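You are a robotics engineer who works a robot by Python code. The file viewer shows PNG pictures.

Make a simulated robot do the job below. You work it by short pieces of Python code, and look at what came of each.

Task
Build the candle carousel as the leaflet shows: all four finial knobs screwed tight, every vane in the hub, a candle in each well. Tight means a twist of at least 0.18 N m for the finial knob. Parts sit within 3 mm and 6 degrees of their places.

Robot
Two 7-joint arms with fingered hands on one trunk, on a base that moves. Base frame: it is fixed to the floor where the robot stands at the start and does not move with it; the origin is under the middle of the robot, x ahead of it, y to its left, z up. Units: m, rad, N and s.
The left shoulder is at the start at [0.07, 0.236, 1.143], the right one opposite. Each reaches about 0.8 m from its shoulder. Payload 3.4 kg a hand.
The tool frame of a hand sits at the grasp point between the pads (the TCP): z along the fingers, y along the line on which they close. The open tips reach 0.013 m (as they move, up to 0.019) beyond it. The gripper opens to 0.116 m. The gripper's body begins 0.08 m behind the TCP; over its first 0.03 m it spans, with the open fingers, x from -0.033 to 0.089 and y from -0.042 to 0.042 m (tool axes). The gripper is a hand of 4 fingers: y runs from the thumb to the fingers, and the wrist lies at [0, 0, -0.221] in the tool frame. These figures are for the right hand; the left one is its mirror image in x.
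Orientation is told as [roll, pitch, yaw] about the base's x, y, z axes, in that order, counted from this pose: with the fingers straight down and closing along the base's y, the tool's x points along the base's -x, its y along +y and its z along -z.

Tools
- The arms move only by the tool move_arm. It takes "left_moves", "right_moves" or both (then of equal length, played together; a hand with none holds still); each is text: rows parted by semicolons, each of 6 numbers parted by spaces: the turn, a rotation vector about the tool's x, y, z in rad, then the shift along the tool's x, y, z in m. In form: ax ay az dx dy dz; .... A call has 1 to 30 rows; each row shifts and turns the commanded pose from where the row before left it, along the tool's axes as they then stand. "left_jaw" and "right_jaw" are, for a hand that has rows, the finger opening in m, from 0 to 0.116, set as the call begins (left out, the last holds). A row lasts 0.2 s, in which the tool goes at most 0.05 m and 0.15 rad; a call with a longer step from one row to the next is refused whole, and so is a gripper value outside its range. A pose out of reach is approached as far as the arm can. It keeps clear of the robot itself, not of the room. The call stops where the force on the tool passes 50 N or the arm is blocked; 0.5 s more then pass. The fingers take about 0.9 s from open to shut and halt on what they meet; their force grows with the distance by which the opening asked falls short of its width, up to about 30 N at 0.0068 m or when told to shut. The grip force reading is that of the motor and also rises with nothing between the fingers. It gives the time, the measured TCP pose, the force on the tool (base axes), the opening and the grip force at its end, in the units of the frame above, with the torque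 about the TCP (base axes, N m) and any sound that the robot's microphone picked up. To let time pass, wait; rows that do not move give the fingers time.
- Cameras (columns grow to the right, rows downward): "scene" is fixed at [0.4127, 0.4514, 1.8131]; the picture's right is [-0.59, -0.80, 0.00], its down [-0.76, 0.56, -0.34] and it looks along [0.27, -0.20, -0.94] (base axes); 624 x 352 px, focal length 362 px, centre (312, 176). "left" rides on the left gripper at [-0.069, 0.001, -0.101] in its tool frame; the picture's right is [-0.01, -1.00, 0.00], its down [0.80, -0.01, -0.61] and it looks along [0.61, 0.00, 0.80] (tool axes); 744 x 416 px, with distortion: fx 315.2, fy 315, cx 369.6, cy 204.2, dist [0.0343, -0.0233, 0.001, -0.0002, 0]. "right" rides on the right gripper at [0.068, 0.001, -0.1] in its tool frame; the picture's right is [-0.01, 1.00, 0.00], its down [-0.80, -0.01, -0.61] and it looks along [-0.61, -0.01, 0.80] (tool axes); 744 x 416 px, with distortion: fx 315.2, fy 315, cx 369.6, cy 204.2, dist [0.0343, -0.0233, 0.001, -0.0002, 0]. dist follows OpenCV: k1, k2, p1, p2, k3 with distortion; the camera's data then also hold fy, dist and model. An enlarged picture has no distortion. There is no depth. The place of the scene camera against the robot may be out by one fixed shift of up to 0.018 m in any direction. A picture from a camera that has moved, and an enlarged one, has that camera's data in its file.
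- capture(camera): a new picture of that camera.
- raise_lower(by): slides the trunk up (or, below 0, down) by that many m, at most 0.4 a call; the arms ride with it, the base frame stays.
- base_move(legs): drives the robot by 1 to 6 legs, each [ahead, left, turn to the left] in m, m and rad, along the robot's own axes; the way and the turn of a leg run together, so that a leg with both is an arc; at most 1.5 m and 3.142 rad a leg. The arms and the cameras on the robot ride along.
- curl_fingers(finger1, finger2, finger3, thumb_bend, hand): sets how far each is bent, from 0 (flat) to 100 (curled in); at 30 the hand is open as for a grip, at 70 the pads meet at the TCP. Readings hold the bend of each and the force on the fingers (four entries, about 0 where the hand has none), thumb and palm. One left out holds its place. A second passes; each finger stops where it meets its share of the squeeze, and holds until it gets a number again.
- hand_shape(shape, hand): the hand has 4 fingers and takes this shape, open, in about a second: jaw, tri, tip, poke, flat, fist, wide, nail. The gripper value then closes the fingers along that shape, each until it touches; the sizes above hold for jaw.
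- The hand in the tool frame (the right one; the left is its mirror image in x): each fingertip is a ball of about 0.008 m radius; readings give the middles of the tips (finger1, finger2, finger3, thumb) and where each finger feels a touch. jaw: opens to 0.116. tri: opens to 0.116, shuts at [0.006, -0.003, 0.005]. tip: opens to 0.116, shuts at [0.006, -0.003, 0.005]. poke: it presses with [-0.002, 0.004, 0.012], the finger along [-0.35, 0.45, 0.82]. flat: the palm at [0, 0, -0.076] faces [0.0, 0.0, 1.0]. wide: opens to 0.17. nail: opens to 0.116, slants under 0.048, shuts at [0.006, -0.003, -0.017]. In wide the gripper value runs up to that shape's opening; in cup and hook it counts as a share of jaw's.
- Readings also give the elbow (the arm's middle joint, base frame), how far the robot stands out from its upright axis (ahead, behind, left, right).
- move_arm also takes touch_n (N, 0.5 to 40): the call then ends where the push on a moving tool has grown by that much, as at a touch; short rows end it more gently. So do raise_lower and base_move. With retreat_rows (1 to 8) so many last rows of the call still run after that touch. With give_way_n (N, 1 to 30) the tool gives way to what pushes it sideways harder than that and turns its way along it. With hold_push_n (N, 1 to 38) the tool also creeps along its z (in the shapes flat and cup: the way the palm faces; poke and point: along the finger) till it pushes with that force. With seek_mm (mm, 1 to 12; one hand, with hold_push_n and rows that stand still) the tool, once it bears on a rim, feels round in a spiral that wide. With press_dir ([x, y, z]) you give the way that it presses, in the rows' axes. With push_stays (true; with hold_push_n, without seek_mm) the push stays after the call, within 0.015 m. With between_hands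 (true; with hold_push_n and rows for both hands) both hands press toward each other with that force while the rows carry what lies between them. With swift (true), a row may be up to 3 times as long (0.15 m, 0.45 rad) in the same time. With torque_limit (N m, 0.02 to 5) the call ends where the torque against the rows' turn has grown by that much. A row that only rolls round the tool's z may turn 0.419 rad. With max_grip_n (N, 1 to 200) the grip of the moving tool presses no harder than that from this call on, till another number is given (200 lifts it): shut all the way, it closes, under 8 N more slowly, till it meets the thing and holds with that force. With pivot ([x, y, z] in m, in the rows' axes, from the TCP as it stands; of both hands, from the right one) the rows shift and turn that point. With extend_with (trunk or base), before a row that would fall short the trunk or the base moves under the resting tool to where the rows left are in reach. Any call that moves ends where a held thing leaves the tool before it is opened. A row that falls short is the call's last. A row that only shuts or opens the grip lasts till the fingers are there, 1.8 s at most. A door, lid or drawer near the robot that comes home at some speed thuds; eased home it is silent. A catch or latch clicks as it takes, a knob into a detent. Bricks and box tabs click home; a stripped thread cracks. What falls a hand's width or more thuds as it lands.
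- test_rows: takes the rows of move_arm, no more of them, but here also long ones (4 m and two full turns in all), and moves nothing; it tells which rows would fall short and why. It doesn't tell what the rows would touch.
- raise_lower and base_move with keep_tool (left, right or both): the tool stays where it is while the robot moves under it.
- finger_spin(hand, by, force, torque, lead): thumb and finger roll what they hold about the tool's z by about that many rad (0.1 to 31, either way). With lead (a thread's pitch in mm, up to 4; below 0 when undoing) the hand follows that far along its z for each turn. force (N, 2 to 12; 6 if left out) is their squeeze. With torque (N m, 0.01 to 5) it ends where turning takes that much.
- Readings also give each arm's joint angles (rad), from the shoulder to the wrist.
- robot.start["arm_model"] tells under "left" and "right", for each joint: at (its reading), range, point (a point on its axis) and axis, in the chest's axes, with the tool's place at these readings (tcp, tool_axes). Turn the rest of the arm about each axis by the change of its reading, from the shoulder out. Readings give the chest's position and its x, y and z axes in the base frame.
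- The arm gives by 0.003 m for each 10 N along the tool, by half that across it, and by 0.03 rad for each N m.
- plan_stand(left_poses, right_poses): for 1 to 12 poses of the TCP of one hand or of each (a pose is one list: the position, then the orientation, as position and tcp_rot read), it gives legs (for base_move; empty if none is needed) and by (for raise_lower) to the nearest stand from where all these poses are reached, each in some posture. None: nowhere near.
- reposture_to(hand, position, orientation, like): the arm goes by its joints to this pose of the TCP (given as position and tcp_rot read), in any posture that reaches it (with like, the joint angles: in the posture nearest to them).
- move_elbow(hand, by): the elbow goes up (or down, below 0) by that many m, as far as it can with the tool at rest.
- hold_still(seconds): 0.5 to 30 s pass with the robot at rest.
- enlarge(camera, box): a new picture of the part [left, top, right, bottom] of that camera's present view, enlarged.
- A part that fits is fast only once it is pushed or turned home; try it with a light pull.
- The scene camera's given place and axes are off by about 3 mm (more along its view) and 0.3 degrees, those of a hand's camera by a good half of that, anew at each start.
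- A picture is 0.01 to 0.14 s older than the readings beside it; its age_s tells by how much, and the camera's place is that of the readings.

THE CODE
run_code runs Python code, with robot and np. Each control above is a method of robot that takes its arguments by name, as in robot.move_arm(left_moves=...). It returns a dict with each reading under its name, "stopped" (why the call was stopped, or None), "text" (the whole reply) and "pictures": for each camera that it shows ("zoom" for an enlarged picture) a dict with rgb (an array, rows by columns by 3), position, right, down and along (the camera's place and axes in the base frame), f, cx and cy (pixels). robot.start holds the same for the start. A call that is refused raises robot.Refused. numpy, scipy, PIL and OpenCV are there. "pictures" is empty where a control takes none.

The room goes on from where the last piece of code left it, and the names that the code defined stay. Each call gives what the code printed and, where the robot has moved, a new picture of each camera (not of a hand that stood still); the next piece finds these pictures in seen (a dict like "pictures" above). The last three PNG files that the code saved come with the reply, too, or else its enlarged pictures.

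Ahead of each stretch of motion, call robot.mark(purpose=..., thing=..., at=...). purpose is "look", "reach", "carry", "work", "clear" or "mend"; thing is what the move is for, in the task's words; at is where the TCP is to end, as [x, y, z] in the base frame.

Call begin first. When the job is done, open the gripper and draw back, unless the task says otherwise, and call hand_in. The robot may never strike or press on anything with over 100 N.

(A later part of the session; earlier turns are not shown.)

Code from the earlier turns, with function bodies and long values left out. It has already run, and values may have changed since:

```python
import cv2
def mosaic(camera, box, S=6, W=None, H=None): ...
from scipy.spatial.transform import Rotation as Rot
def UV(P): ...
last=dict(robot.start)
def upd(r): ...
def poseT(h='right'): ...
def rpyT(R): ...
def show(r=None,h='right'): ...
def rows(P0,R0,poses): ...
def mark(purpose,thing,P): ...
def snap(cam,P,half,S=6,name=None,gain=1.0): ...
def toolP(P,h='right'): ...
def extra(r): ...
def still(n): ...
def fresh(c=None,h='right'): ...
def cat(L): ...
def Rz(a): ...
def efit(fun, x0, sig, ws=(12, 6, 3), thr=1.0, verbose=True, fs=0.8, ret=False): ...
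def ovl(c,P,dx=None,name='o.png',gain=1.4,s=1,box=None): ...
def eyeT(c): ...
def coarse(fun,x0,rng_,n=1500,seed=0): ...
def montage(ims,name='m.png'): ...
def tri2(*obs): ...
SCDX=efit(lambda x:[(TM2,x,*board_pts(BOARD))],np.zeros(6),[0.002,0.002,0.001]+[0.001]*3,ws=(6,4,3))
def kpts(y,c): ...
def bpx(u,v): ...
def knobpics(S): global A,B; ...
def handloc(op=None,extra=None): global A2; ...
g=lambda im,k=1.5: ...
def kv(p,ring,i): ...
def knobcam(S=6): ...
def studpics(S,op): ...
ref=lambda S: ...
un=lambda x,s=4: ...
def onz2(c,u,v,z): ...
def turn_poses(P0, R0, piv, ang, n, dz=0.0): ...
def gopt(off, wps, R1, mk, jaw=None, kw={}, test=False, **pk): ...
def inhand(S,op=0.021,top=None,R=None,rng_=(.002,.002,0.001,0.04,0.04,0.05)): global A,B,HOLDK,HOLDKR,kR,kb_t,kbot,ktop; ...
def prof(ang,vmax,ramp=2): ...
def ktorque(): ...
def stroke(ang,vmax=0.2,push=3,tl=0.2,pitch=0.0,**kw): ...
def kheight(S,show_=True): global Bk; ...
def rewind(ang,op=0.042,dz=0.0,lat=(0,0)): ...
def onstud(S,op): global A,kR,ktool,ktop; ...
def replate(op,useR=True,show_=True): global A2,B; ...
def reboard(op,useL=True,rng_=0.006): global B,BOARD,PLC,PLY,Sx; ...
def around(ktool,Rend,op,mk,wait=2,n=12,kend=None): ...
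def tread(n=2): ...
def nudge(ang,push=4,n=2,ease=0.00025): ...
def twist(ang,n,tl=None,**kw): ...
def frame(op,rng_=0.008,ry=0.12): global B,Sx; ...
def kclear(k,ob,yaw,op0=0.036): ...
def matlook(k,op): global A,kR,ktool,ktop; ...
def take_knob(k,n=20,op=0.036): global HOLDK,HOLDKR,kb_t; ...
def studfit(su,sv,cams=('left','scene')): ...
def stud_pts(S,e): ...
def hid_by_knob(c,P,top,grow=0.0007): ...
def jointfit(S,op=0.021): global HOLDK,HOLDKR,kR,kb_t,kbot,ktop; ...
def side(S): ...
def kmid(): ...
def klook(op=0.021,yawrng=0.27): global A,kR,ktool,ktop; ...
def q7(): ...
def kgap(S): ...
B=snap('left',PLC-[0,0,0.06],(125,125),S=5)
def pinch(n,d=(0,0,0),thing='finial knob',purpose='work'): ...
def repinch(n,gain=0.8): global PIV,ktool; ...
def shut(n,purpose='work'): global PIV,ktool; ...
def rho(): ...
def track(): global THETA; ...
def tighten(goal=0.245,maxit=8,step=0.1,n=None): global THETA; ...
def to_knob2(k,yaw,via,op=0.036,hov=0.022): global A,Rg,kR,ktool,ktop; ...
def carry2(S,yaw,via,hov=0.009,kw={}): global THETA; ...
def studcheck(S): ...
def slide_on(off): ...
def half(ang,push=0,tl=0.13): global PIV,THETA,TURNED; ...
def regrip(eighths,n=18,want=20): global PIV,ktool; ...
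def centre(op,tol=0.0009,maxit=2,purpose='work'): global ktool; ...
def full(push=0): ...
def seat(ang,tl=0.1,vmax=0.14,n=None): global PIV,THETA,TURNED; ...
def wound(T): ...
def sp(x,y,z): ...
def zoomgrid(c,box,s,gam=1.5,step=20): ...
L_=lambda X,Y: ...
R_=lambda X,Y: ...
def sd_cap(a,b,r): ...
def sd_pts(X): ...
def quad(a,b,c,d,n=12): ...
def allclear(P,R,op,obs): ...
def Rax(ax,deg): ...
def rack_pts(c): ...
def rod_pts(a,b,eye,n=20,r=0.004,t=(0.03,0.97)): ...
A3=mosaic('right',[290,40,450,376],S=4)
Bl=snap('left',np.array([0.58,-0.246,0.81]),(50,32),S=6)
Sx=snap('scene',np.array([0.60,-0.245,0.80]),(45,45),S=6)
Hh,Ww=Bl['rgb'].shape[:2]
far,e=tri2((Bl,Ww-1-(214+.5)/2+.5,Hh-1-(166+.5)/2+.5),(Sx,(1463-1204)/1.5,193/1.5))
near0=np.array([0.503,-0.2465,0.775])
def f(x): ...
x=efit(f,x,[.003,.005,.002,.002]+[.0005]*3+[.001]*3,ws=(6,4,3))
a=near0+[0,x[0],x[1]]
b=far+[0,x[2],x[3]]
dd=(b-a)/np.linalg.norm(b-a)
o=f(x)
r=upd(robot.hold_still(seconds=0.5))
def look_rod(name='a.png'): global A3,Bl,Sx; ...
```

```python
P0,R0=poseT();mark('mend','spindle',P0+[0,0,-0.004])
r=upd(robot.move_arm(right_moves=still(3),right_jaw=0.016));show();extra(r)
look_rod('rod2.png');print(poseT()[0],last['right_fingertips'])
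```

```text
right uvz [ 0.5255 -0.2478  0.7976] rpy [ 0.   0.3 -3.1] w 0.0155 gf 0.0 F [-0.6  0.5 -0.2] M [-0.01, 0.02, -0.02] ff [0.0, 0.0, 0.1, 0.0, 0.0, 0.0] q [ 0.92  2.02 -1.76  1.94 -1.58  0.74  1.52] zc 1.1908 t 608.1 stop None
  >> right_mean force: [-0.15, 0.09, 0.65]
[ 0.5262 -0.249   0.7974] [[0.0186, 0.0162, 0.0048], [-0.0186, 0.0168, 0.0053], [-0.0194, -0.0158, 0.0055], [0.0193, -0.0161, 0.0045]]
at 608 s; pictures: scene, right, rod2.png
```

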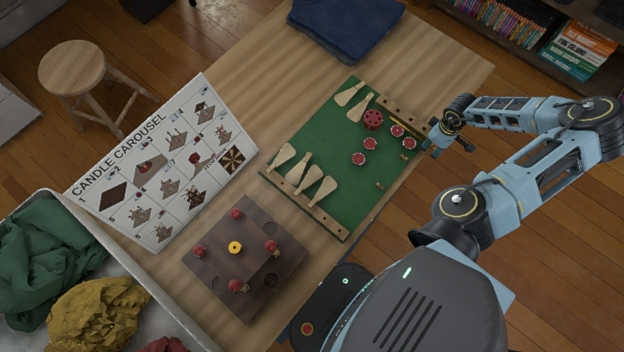

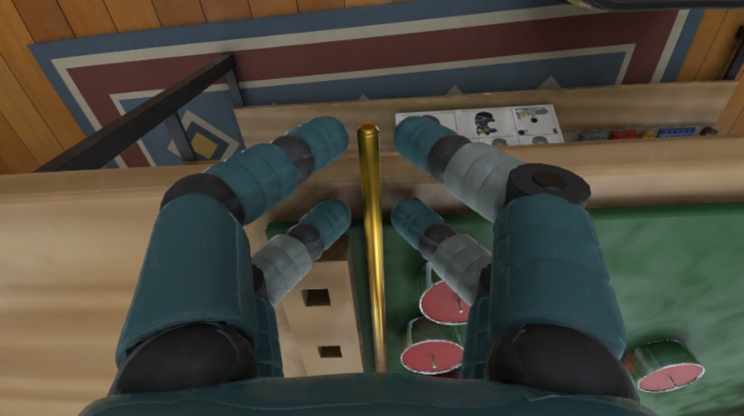

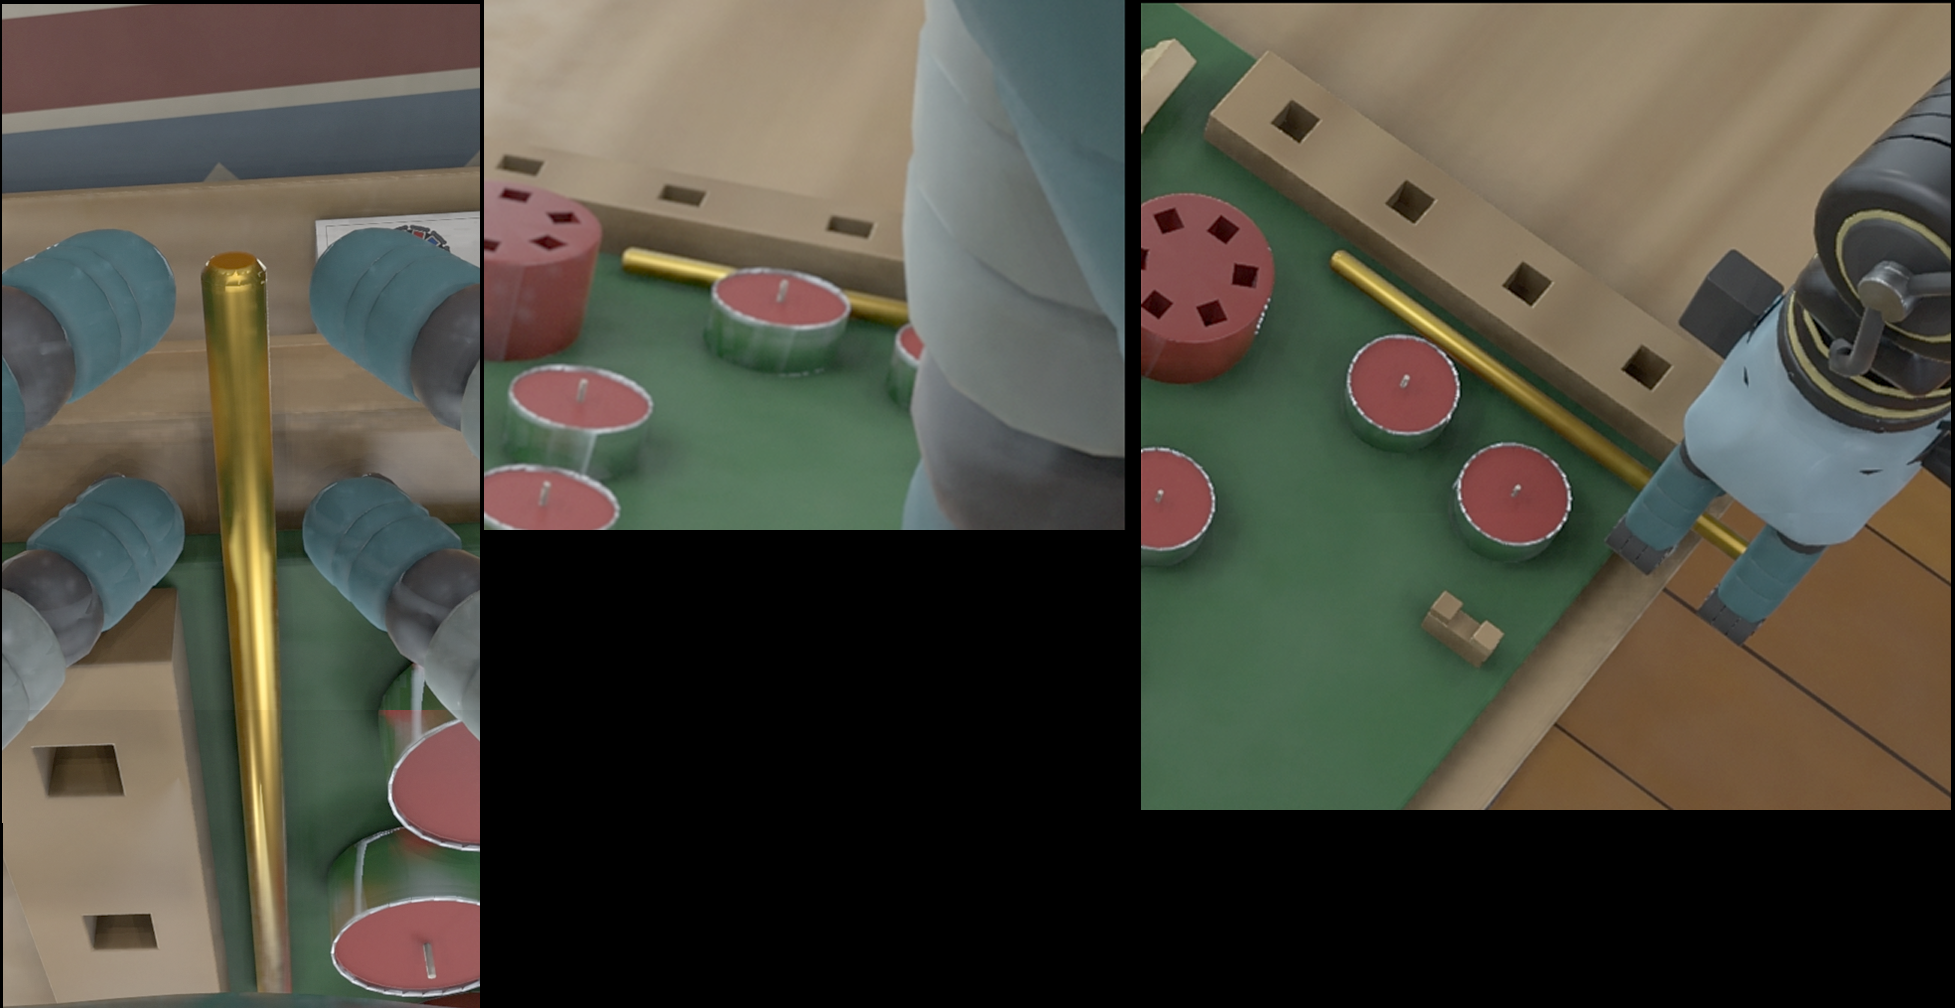

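```python
ZR=0.7916
E=onz2(A3,234,261,ZR);F=onz2(A3,270,900,ZR);print(E,F)
f=lambda x:[(A3,None,*rod_pts(E+[0,x[0],0],F+[0,x[1],0],eyeT(A3),30,r=0.004+x[2],t=(0.04,0.95)))]
x=efit(f,[0,0,0],[.002,.002,.001],ws=(8,5,3));print(x)
Ea=E+[0,x[0],0];Fa=F+[0,x[1],0];da=(Fa-Ea)/np.linalg.norm(Fa-Ea);az=np.degrees(np.arctan2(da[1],da[0]));print('az',az)
print('rod in tool',toolP(Ea),toolP(Ea+da*0.045))
P0,R0=poseT();R1=Rz(np.radians(az-rpyT(R0)[2]))@R0
mid=Ea+da*0.0257;tgt=np.r_[(mid-R1@np.array([0,0.0012,0]))[:2],P0[2]-0.003];print(P0,tgt)
ps=[(P0+(tgt-P0)*[min(1,k/3),min(1,k/3),k/6],Rot.from_rotvec(min(1,k/3)*Rot.from_matrix(R1@R0.T).as_rotvec()).as_matrix()@R0) for k in range(1,7)]
mark('mend','spindle',tgt)
r=upd(robot.move_arm(right_moves=rows(P0,R0,ps),touch_n=2.5));show();extra(r);look_rod('rod3.png');print(poseT()[0],last['right_fingertips'])
```

```text
[ 0.503  -0.2479  0.7916] [ 0.6453 -0.249   0.7916]
efit n 55 inl 48 med 0.24
[-0.0003 -0.0003 -0.0001]
az -0.433117141653065
rod in tool [ 0.0232 -0.0004  0.0059] [-0.0218  0.0016  0.0057]
[ 0.5262 -0.249   0.7974] [ 0.5287 -0.2496  0.7944]
right uvz [ 0.5269 -0.249   0.7941] rpy [ 0.   0.3 -0.4] w 0.0159 gf 0.2 F [-1.5 -0.7  0.6] M [0.04, -0.02, 0.0] ff [0.1, 1.2, 0.8, 0.1, 0.0, 0.0] q [ 0.92  2.   -1.76  1.92 -1.57  0.74  1.47] zc 1.1908 t 610.7 stop stopped in row 6 (right hand): the force on the tool changed by as much as was asked; the commanded pose now lies on the row's line, as far along as the tool got
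  >> right_touch: [-, [-0.0255, 0.0157, 0.0056], [-0.0263, -0.0159, 0.0061], -]
  >> stopped in row 6 (right hand): the force on the tool changed by as much as was asked; the commanded pose now lies on the row's line, as far along as the tool got
[ 0.529  -0.2498  0.7942] [[0.0186, 0.0162, 0.0048], [-0.0193, 0.0155, 0.0039], [-0.0196, -0.0162, 0.0043], [0.0193, -0.0161, 0.0045]]
at 611 s; pictures: scene, right, rod3.png
```

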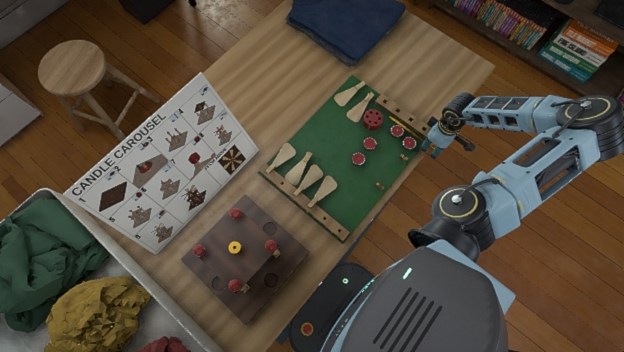

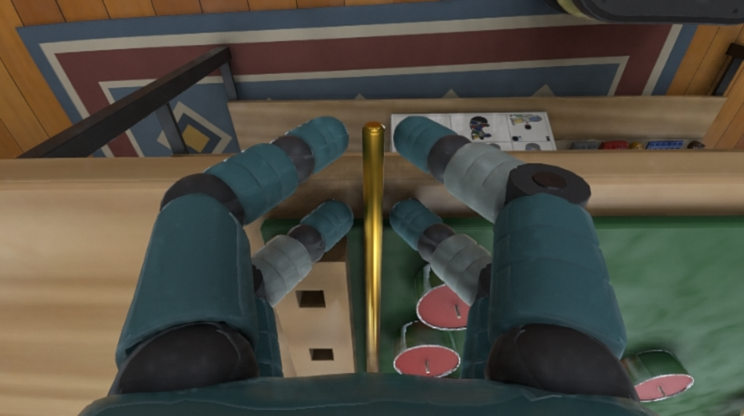

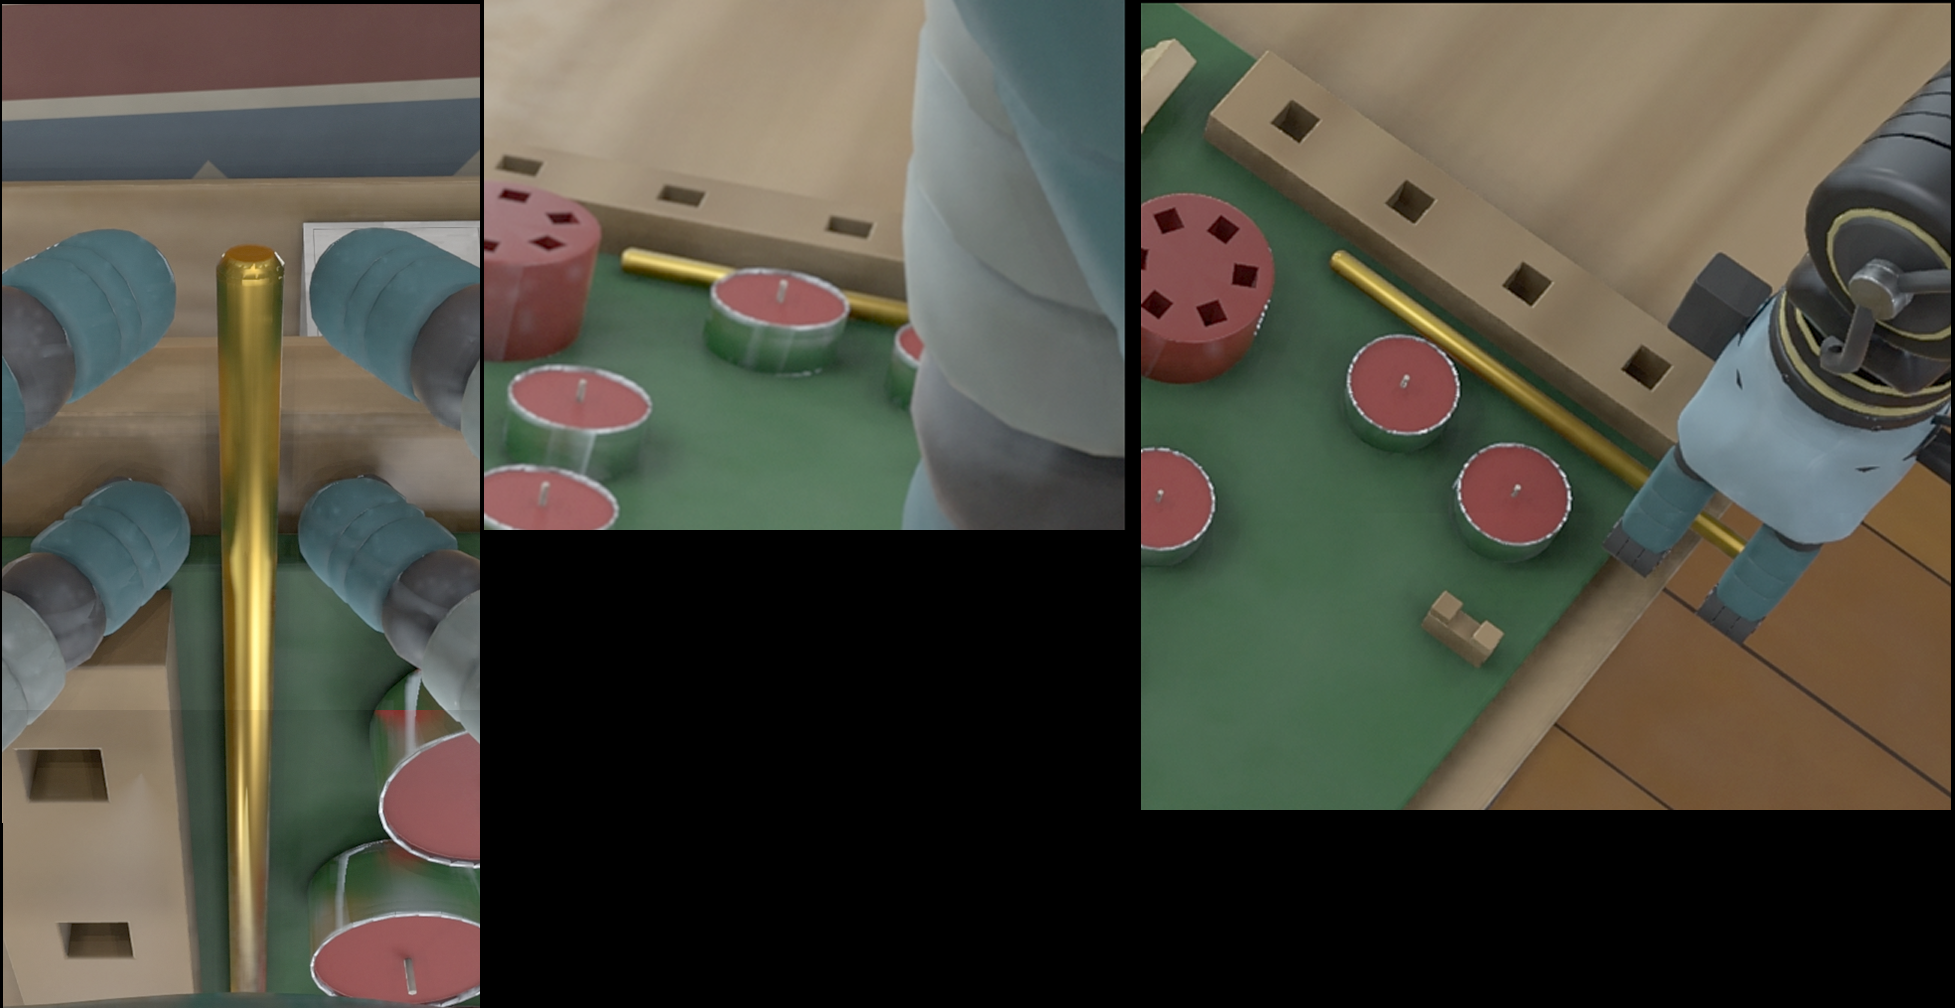

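```python
P0,R0=poseT();mark('mend','spindle',P0+[0,0,0.0005])
r=upd(robot.move_arm(right_moves='0 0 0 0 0.0005 -0.0005; '+still(3),right_jaw=0.0,max_grip_n=16))
show();extra(r);print(last['right_fingertips'])
r=upd(robot.hold_still(seconds=0.6))
show();extra(r);print(last['right_fingertips'])
look_rod('rod4.png')
```

```text
right uvz [ 0.5284 -0.2472  0.7949] rpy [ 0.   0.3 -0.4] w 0.0011 gf 16.5 F [-2.  -0.1 -0.1] M [-0.04, 0.0, 0.0] ff [0.0, 0.1, 0.1, 0.1, 0.0, 0.0] q [ 0.92  2.   -1.76  1.92 -1.58  0.74  1.48] zc 1.1908 t 612.5 stop stopped in row 4 (right hand): the held thing left the tool; the commanded pose is now the measured one
  >> right_mean force: [-2.35, -0.61, 0.44]
  >> stopped in row 4 (right hand): the held thing left the tool; the commanded pose is now the measured one
[[0.0187, 0.0046, 0.0032], [-0.0197, 0.0031, 0.002], [-0.0188, -0.0031, 0.002], [0.0189, -0.0052, 0.0028]]
right uvz [ 0.5284 -0.2472  0.7949] rpy [ 0.   0.3 -0.4] w 0.0011 gf 16.3 F [-2.1  0.5  0.1] M [-0.02, -0.05, 0.02] ff [0.1, 0.0, 0.0, 0.0, 0.0, 0.0] q [ 0.92  2.   -1.76  1.92 -1.58  0.74  1.48] zc 1.1908 t 613.1 stop None
  >> right_mean force: [-2.09, -0.56, 0.4]
[[0.0187, 0.0046, 0.0032], [-0.0197, 0.0031, 0.002], [-0.0188, -0.0031, 0.002], [0.0189, -0.0052, 0.0028]]
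at 613 s; pictures: scene, right, rod4.png
```

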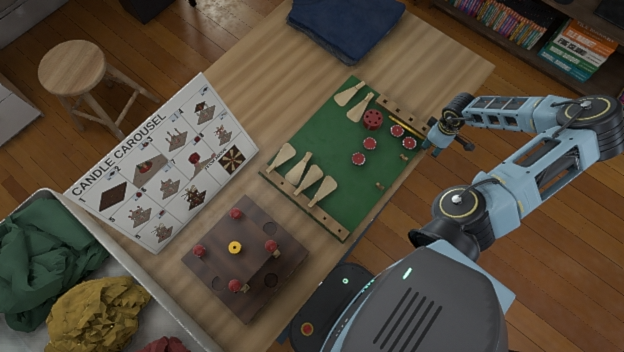

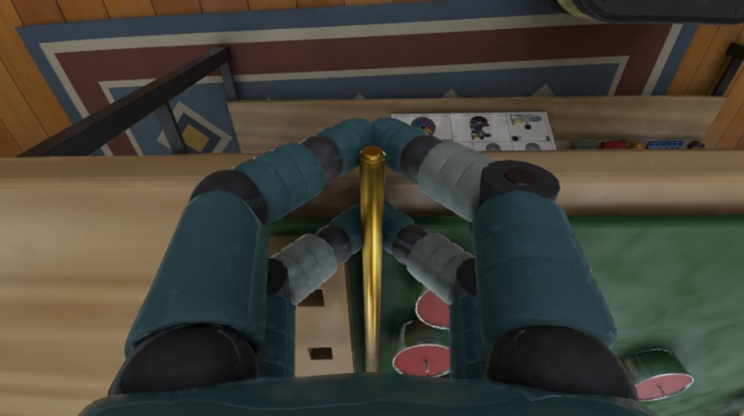

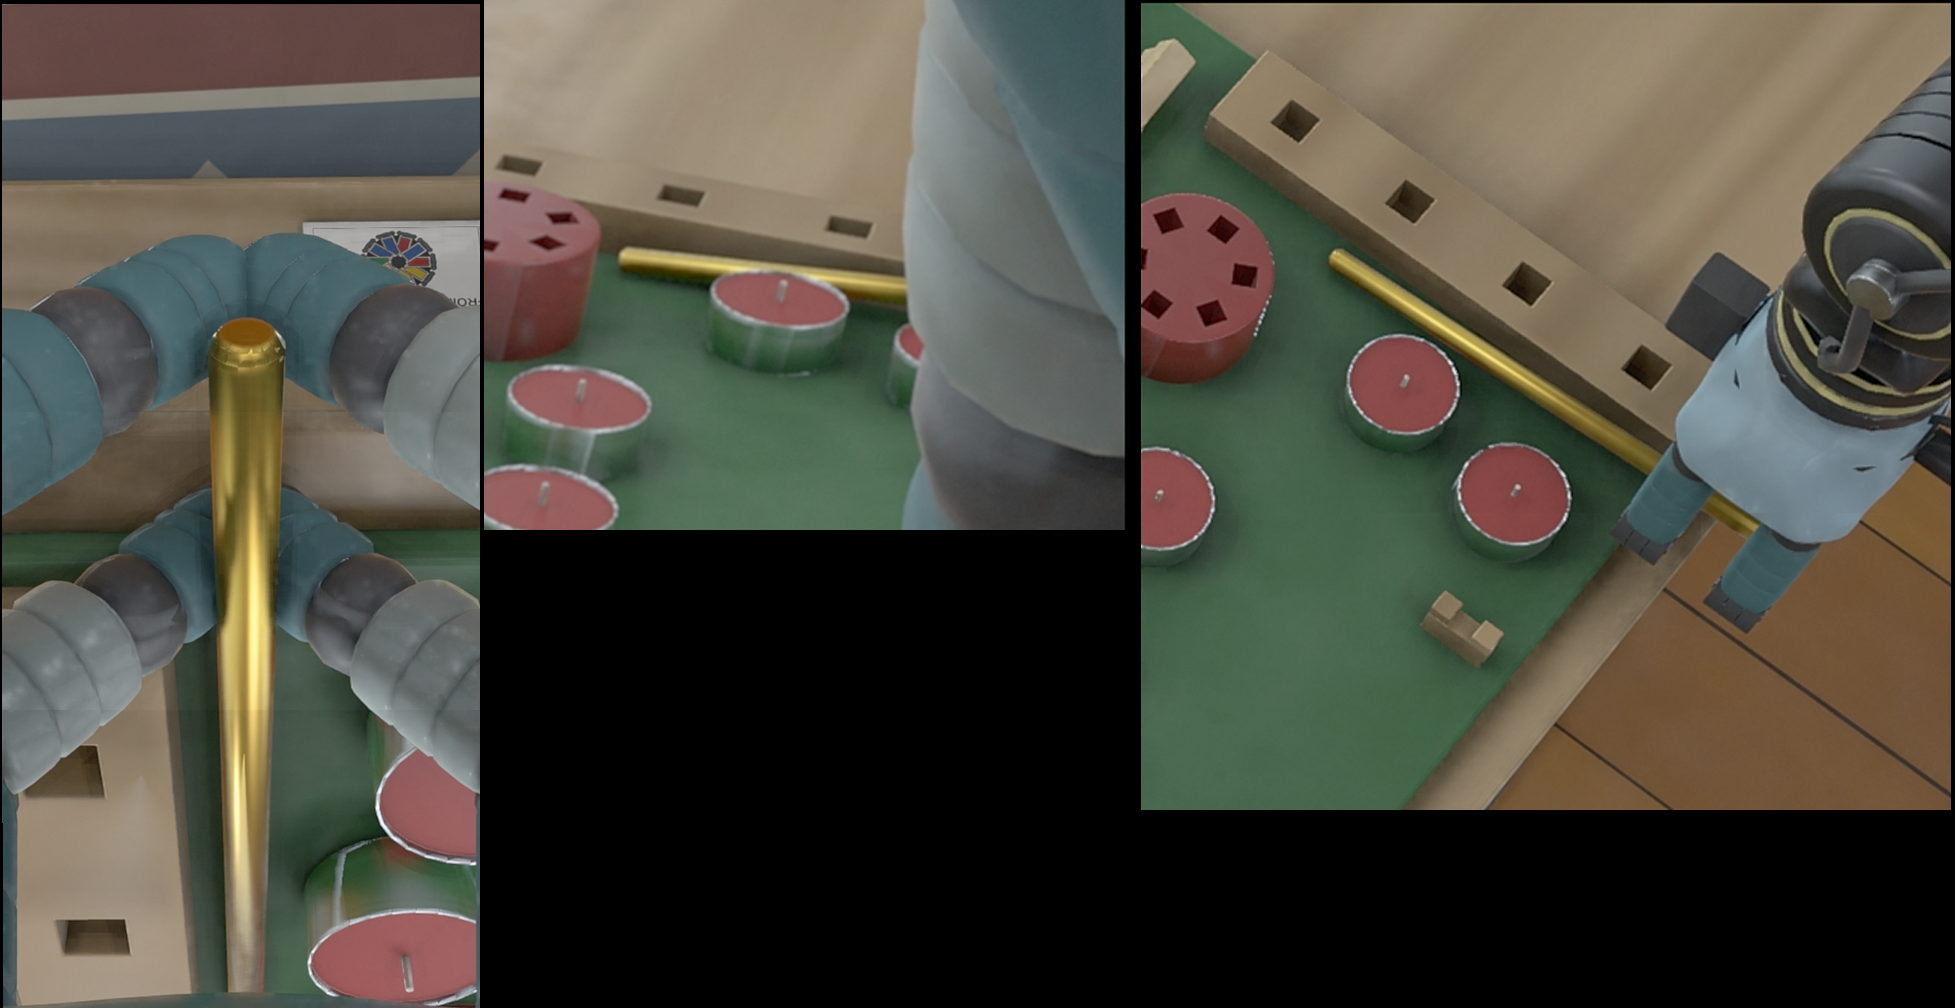

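```python
fresh();P0,R0=poseT();print(P0);mark('mend','spindle',P0+[0,0,0.0013])
r=upd(robot.move_arm(right_moves='0 0 0 0 0 0; 0 0 0 0 0 0; 0 0 0 0.0003 0 -0.0013; 0 0 0 0 0 0',right_jaw=0.015));show();extra(r)
look_rod('rod5.png');print(poseT()[0],last['right_fingertips'])
```

```text
[ 0.5294 -0.2484  0.7946]
right uvz [ 0.5284 -0.2472  0.796 ] rpy [ 0.   0.3 -0.4] w 0.0146 gf 0.0 F [-1.4  0.6 -0.2] M [0.0, 0.01, 0.01] ff [0.0, 1.1, 0.8, 0.0, 0.0, 0.1] q [ 0.92  2.   -1.76  1.92 -1.57  0.74  1.47] zc 1.1908 t 615.1 stop None
  >> right_touch: [-, [-0.0241, 0.017, 0.0072], [-0.0247, -0.0159, 0.0062], -]
[ 0.5291 -0.2499  0.7957] [[0.0193, 0.0144, 0.0052], [-0.02, 0.017, 0.0047], [-0.0191, -0.0155, 0.005], [0.0188, -0.0158, 0.0047]]
at 615 s; pictures: scene, right, rod5.png
```

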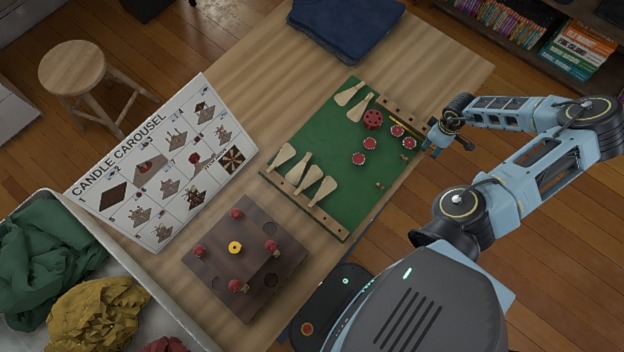

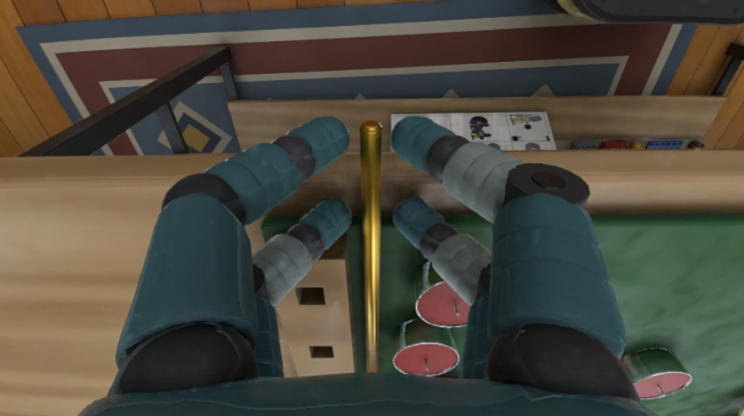

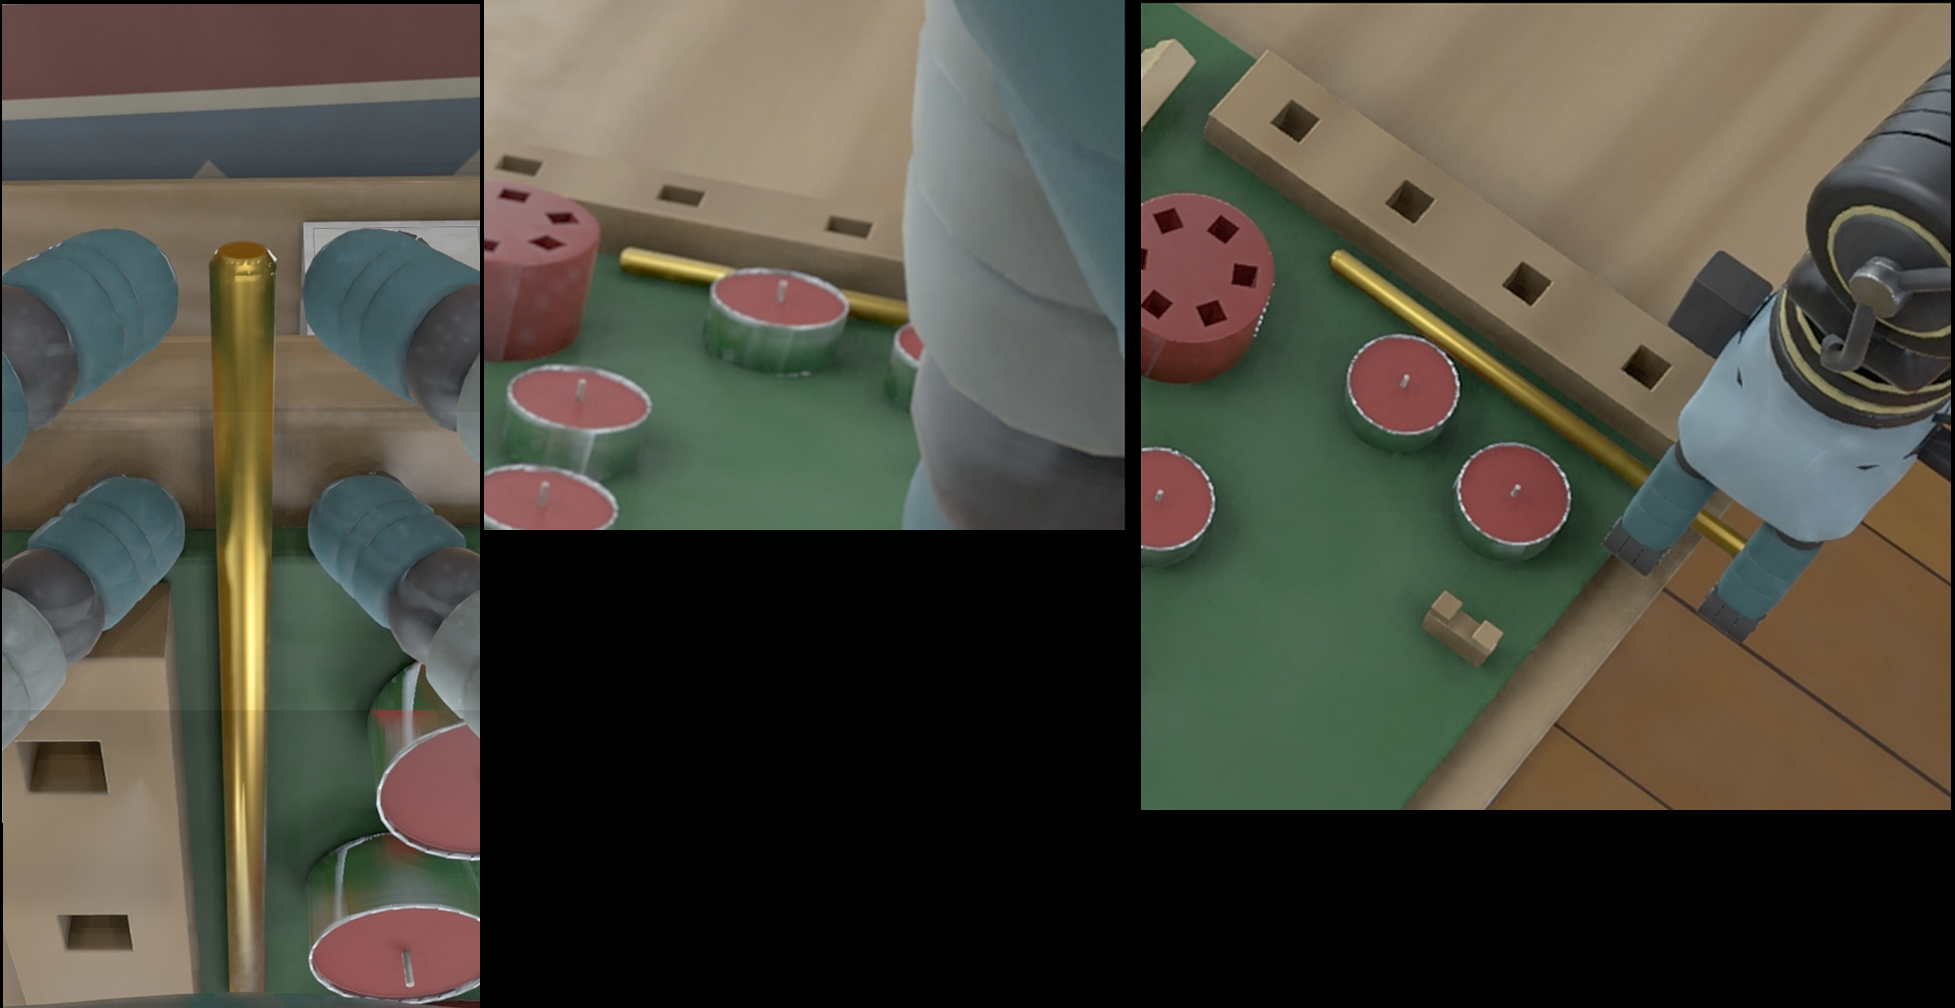

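```python
P0,R0=poseT();mark('mend','spindle',P0+[0,0,0.0007])
r=upd(robot.move_arm(right_moves='0 0 0 0.0003 0 -0.0007; '+still(3),right_jaw=0.0,max_grip_n=6))
show();extra(r);print(last['right_fingertips'])
r=upd(robot.hold_still(seconds=0.6))
show();extra(r);print(last['right_fingertips'])
look_rod('rod6.png')
```

```text
right uvz [ 0.5271 -0.2463  0.7953] rpy [ 0.   0.4 -0.4] w 0.0033 gf 4.3 F [-1.9  0.  -1.8] M [0.0, 0.04, 0.04] ff [4.8, 4.4, 3.7, 0.0, 5.1, 0.1] q [ 0.92  2.   -1.76  1.93 -1.57  0.74  1.47] zc 1.1908 t 616.7 stop None
  >> right_mean force: [-0.65, -0.07, 0.24]
  >> right_touch: [[0.0199, 0.0053, 0.0046], [-0.0187, 0.0049, 0.0053], [-0.0189, -0.0045, 0.004], [0.0193, -0.0028, 0.004]]
[[0.0183, 0.0094, 0.0043], [-0.0189, 0.0109, 0.0054], [-0.0194, -0.0093, 0.0039], [0.0187, -0.0094, 0.005]]
right uvz [ 0.5271 -0.2463  0.7953] rpy [ 0.   0.4 -0.4] w 0.0033 gf 4.3 F [-0.3 -0.2  0.5] M [-0.03, 0.02, 0.01] ff [4.7, 4.5, 3.8, 0.0, 5.1, 0.1] q [ 0.92  2.   -1.76  1.93 -1.57  0.74  1.47] zc 1.1908 t 617.3 stop None
  >> right_mean force: [-0.55, 0.23, -0.01]
  >> right_touch: [[0.0195, 0.0047, 0.0042], [-0.0195, 0.0049, 0.0049], [-0.0191, -0.0046, 0.0043], [0.0195, -0.0031, 0.0046]]
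[[0.0183, 0.0094, 0.0043], [-0.0189, 0.0109, 0.0054], [-0.0194, -0.0093, 0.0039], [0.0187, -0.0094, 0.005]]
at 617 s; pictures: scene, right, rod6.png
```

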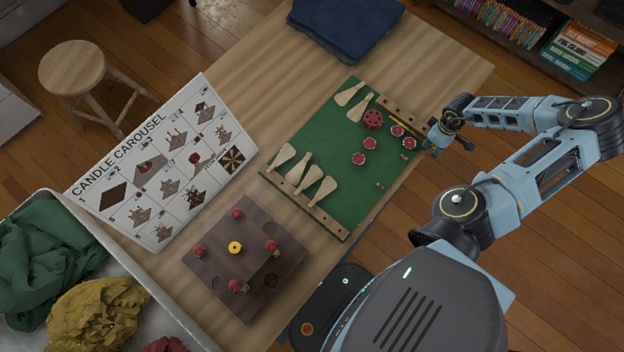

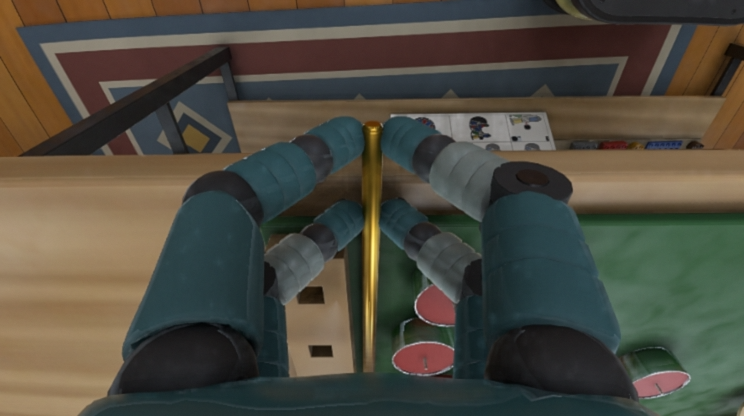

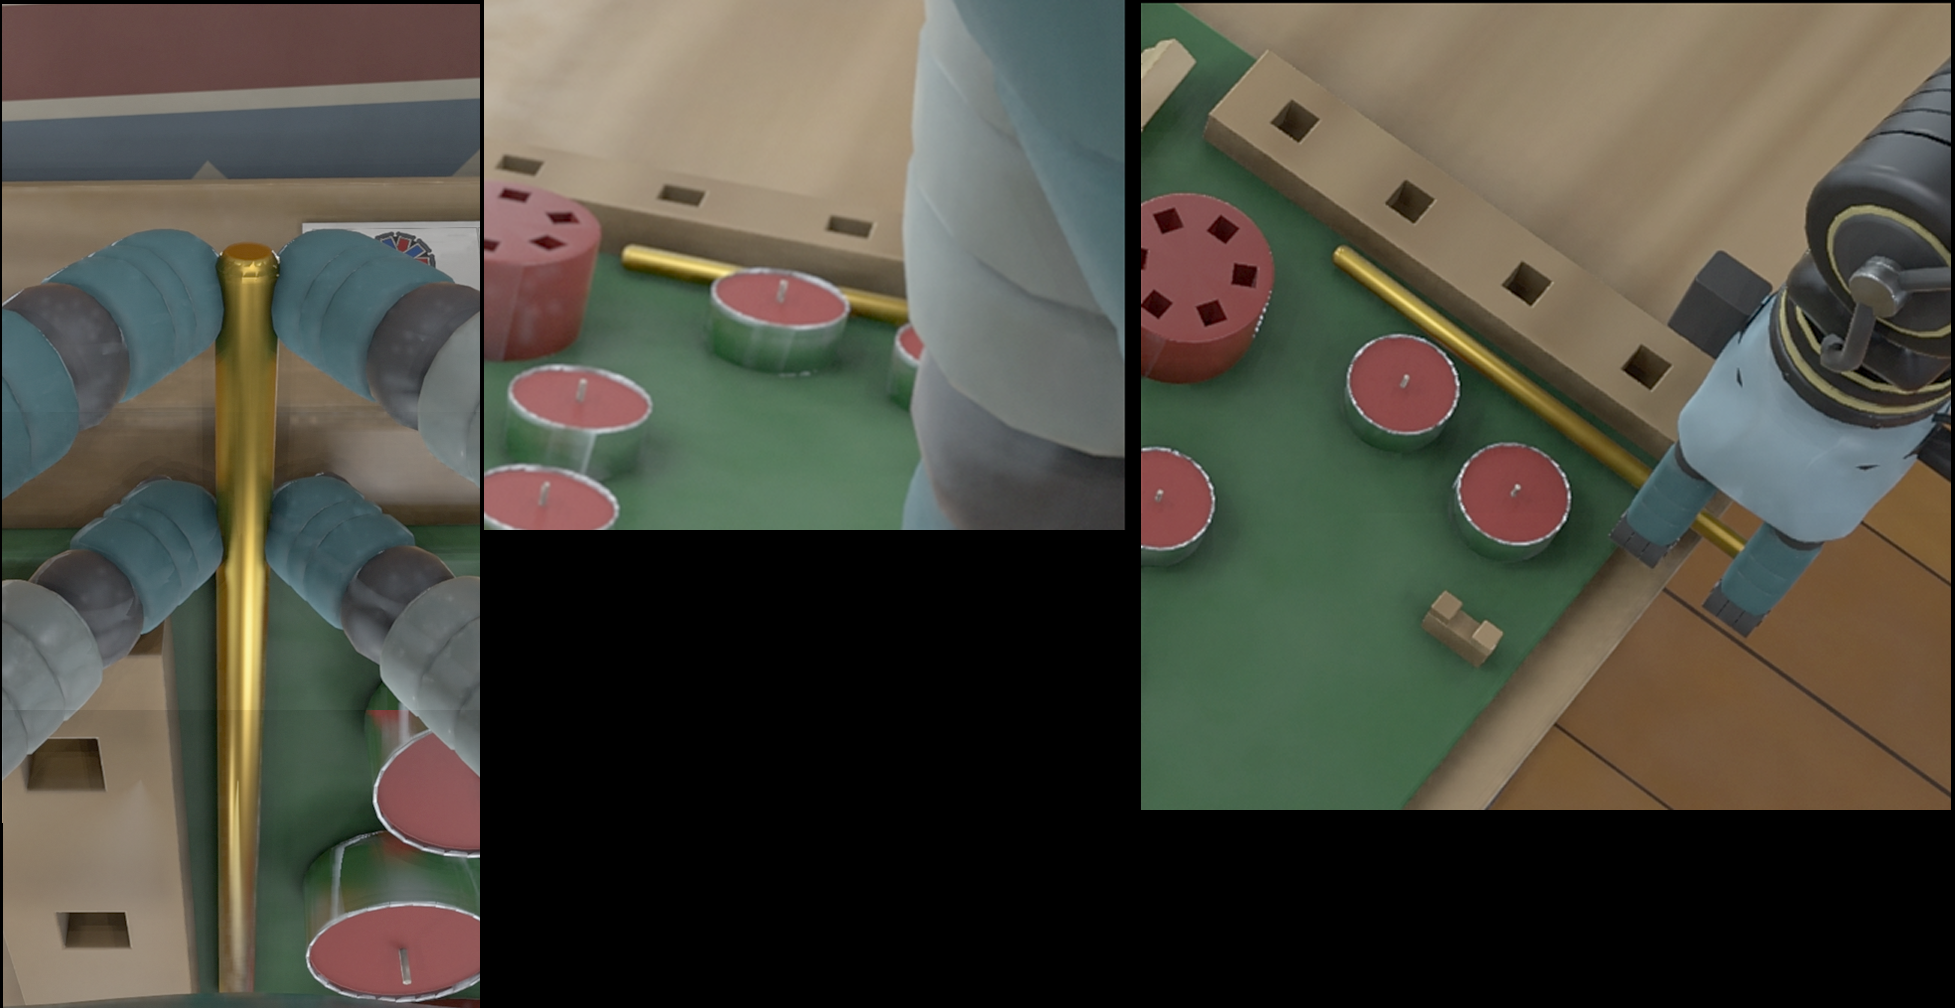

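```python
def touches():
    for l in r['text'].split('\n'):
        if l.startswith('right_touch'): print(l)
mark('mend','spindle',poseT()[0])
r=upd(robot.move_arm(right_moves=still(4),max_grip_n=10))
show();extra(r);print(last['right_fingertips'])
look_rod('rod7.png')
```

```text
right uvz [ 0.5271 -0.2463  0.7954] rpy [ 0.   0.4 -0.4] w 0.0026 gf 7.0 F [-0.5 -0.1  0.2] M [0.01, 0.01, 0.04] ff [6.8, 6.6, 5.8, 0.0, 7.0, 0.1] q [ 0.92  2.   -1.76  1.93 -1.57  0.74  1.47] zc 1.1908 t 618.2 stop None
  >> right_mean force: [-0.73, 0.2, 0.07]
  >> right_touch: [[0.0195, 0.0055, 0.0039], [-0.0195, 0.0043, 0.005], [-0.0191, -0.0038, 0.0039], [0.019, -0.0024, 0.0039]]
[[0.0183, 0.0094, 0.0043], [-0.0189, 0.0109, 0.0054], [-0.0194, -0.0093, 0.0039], [0.0187, -0.0094, 0.005]]
at 618 s; pictures: scene, rod7.png
```

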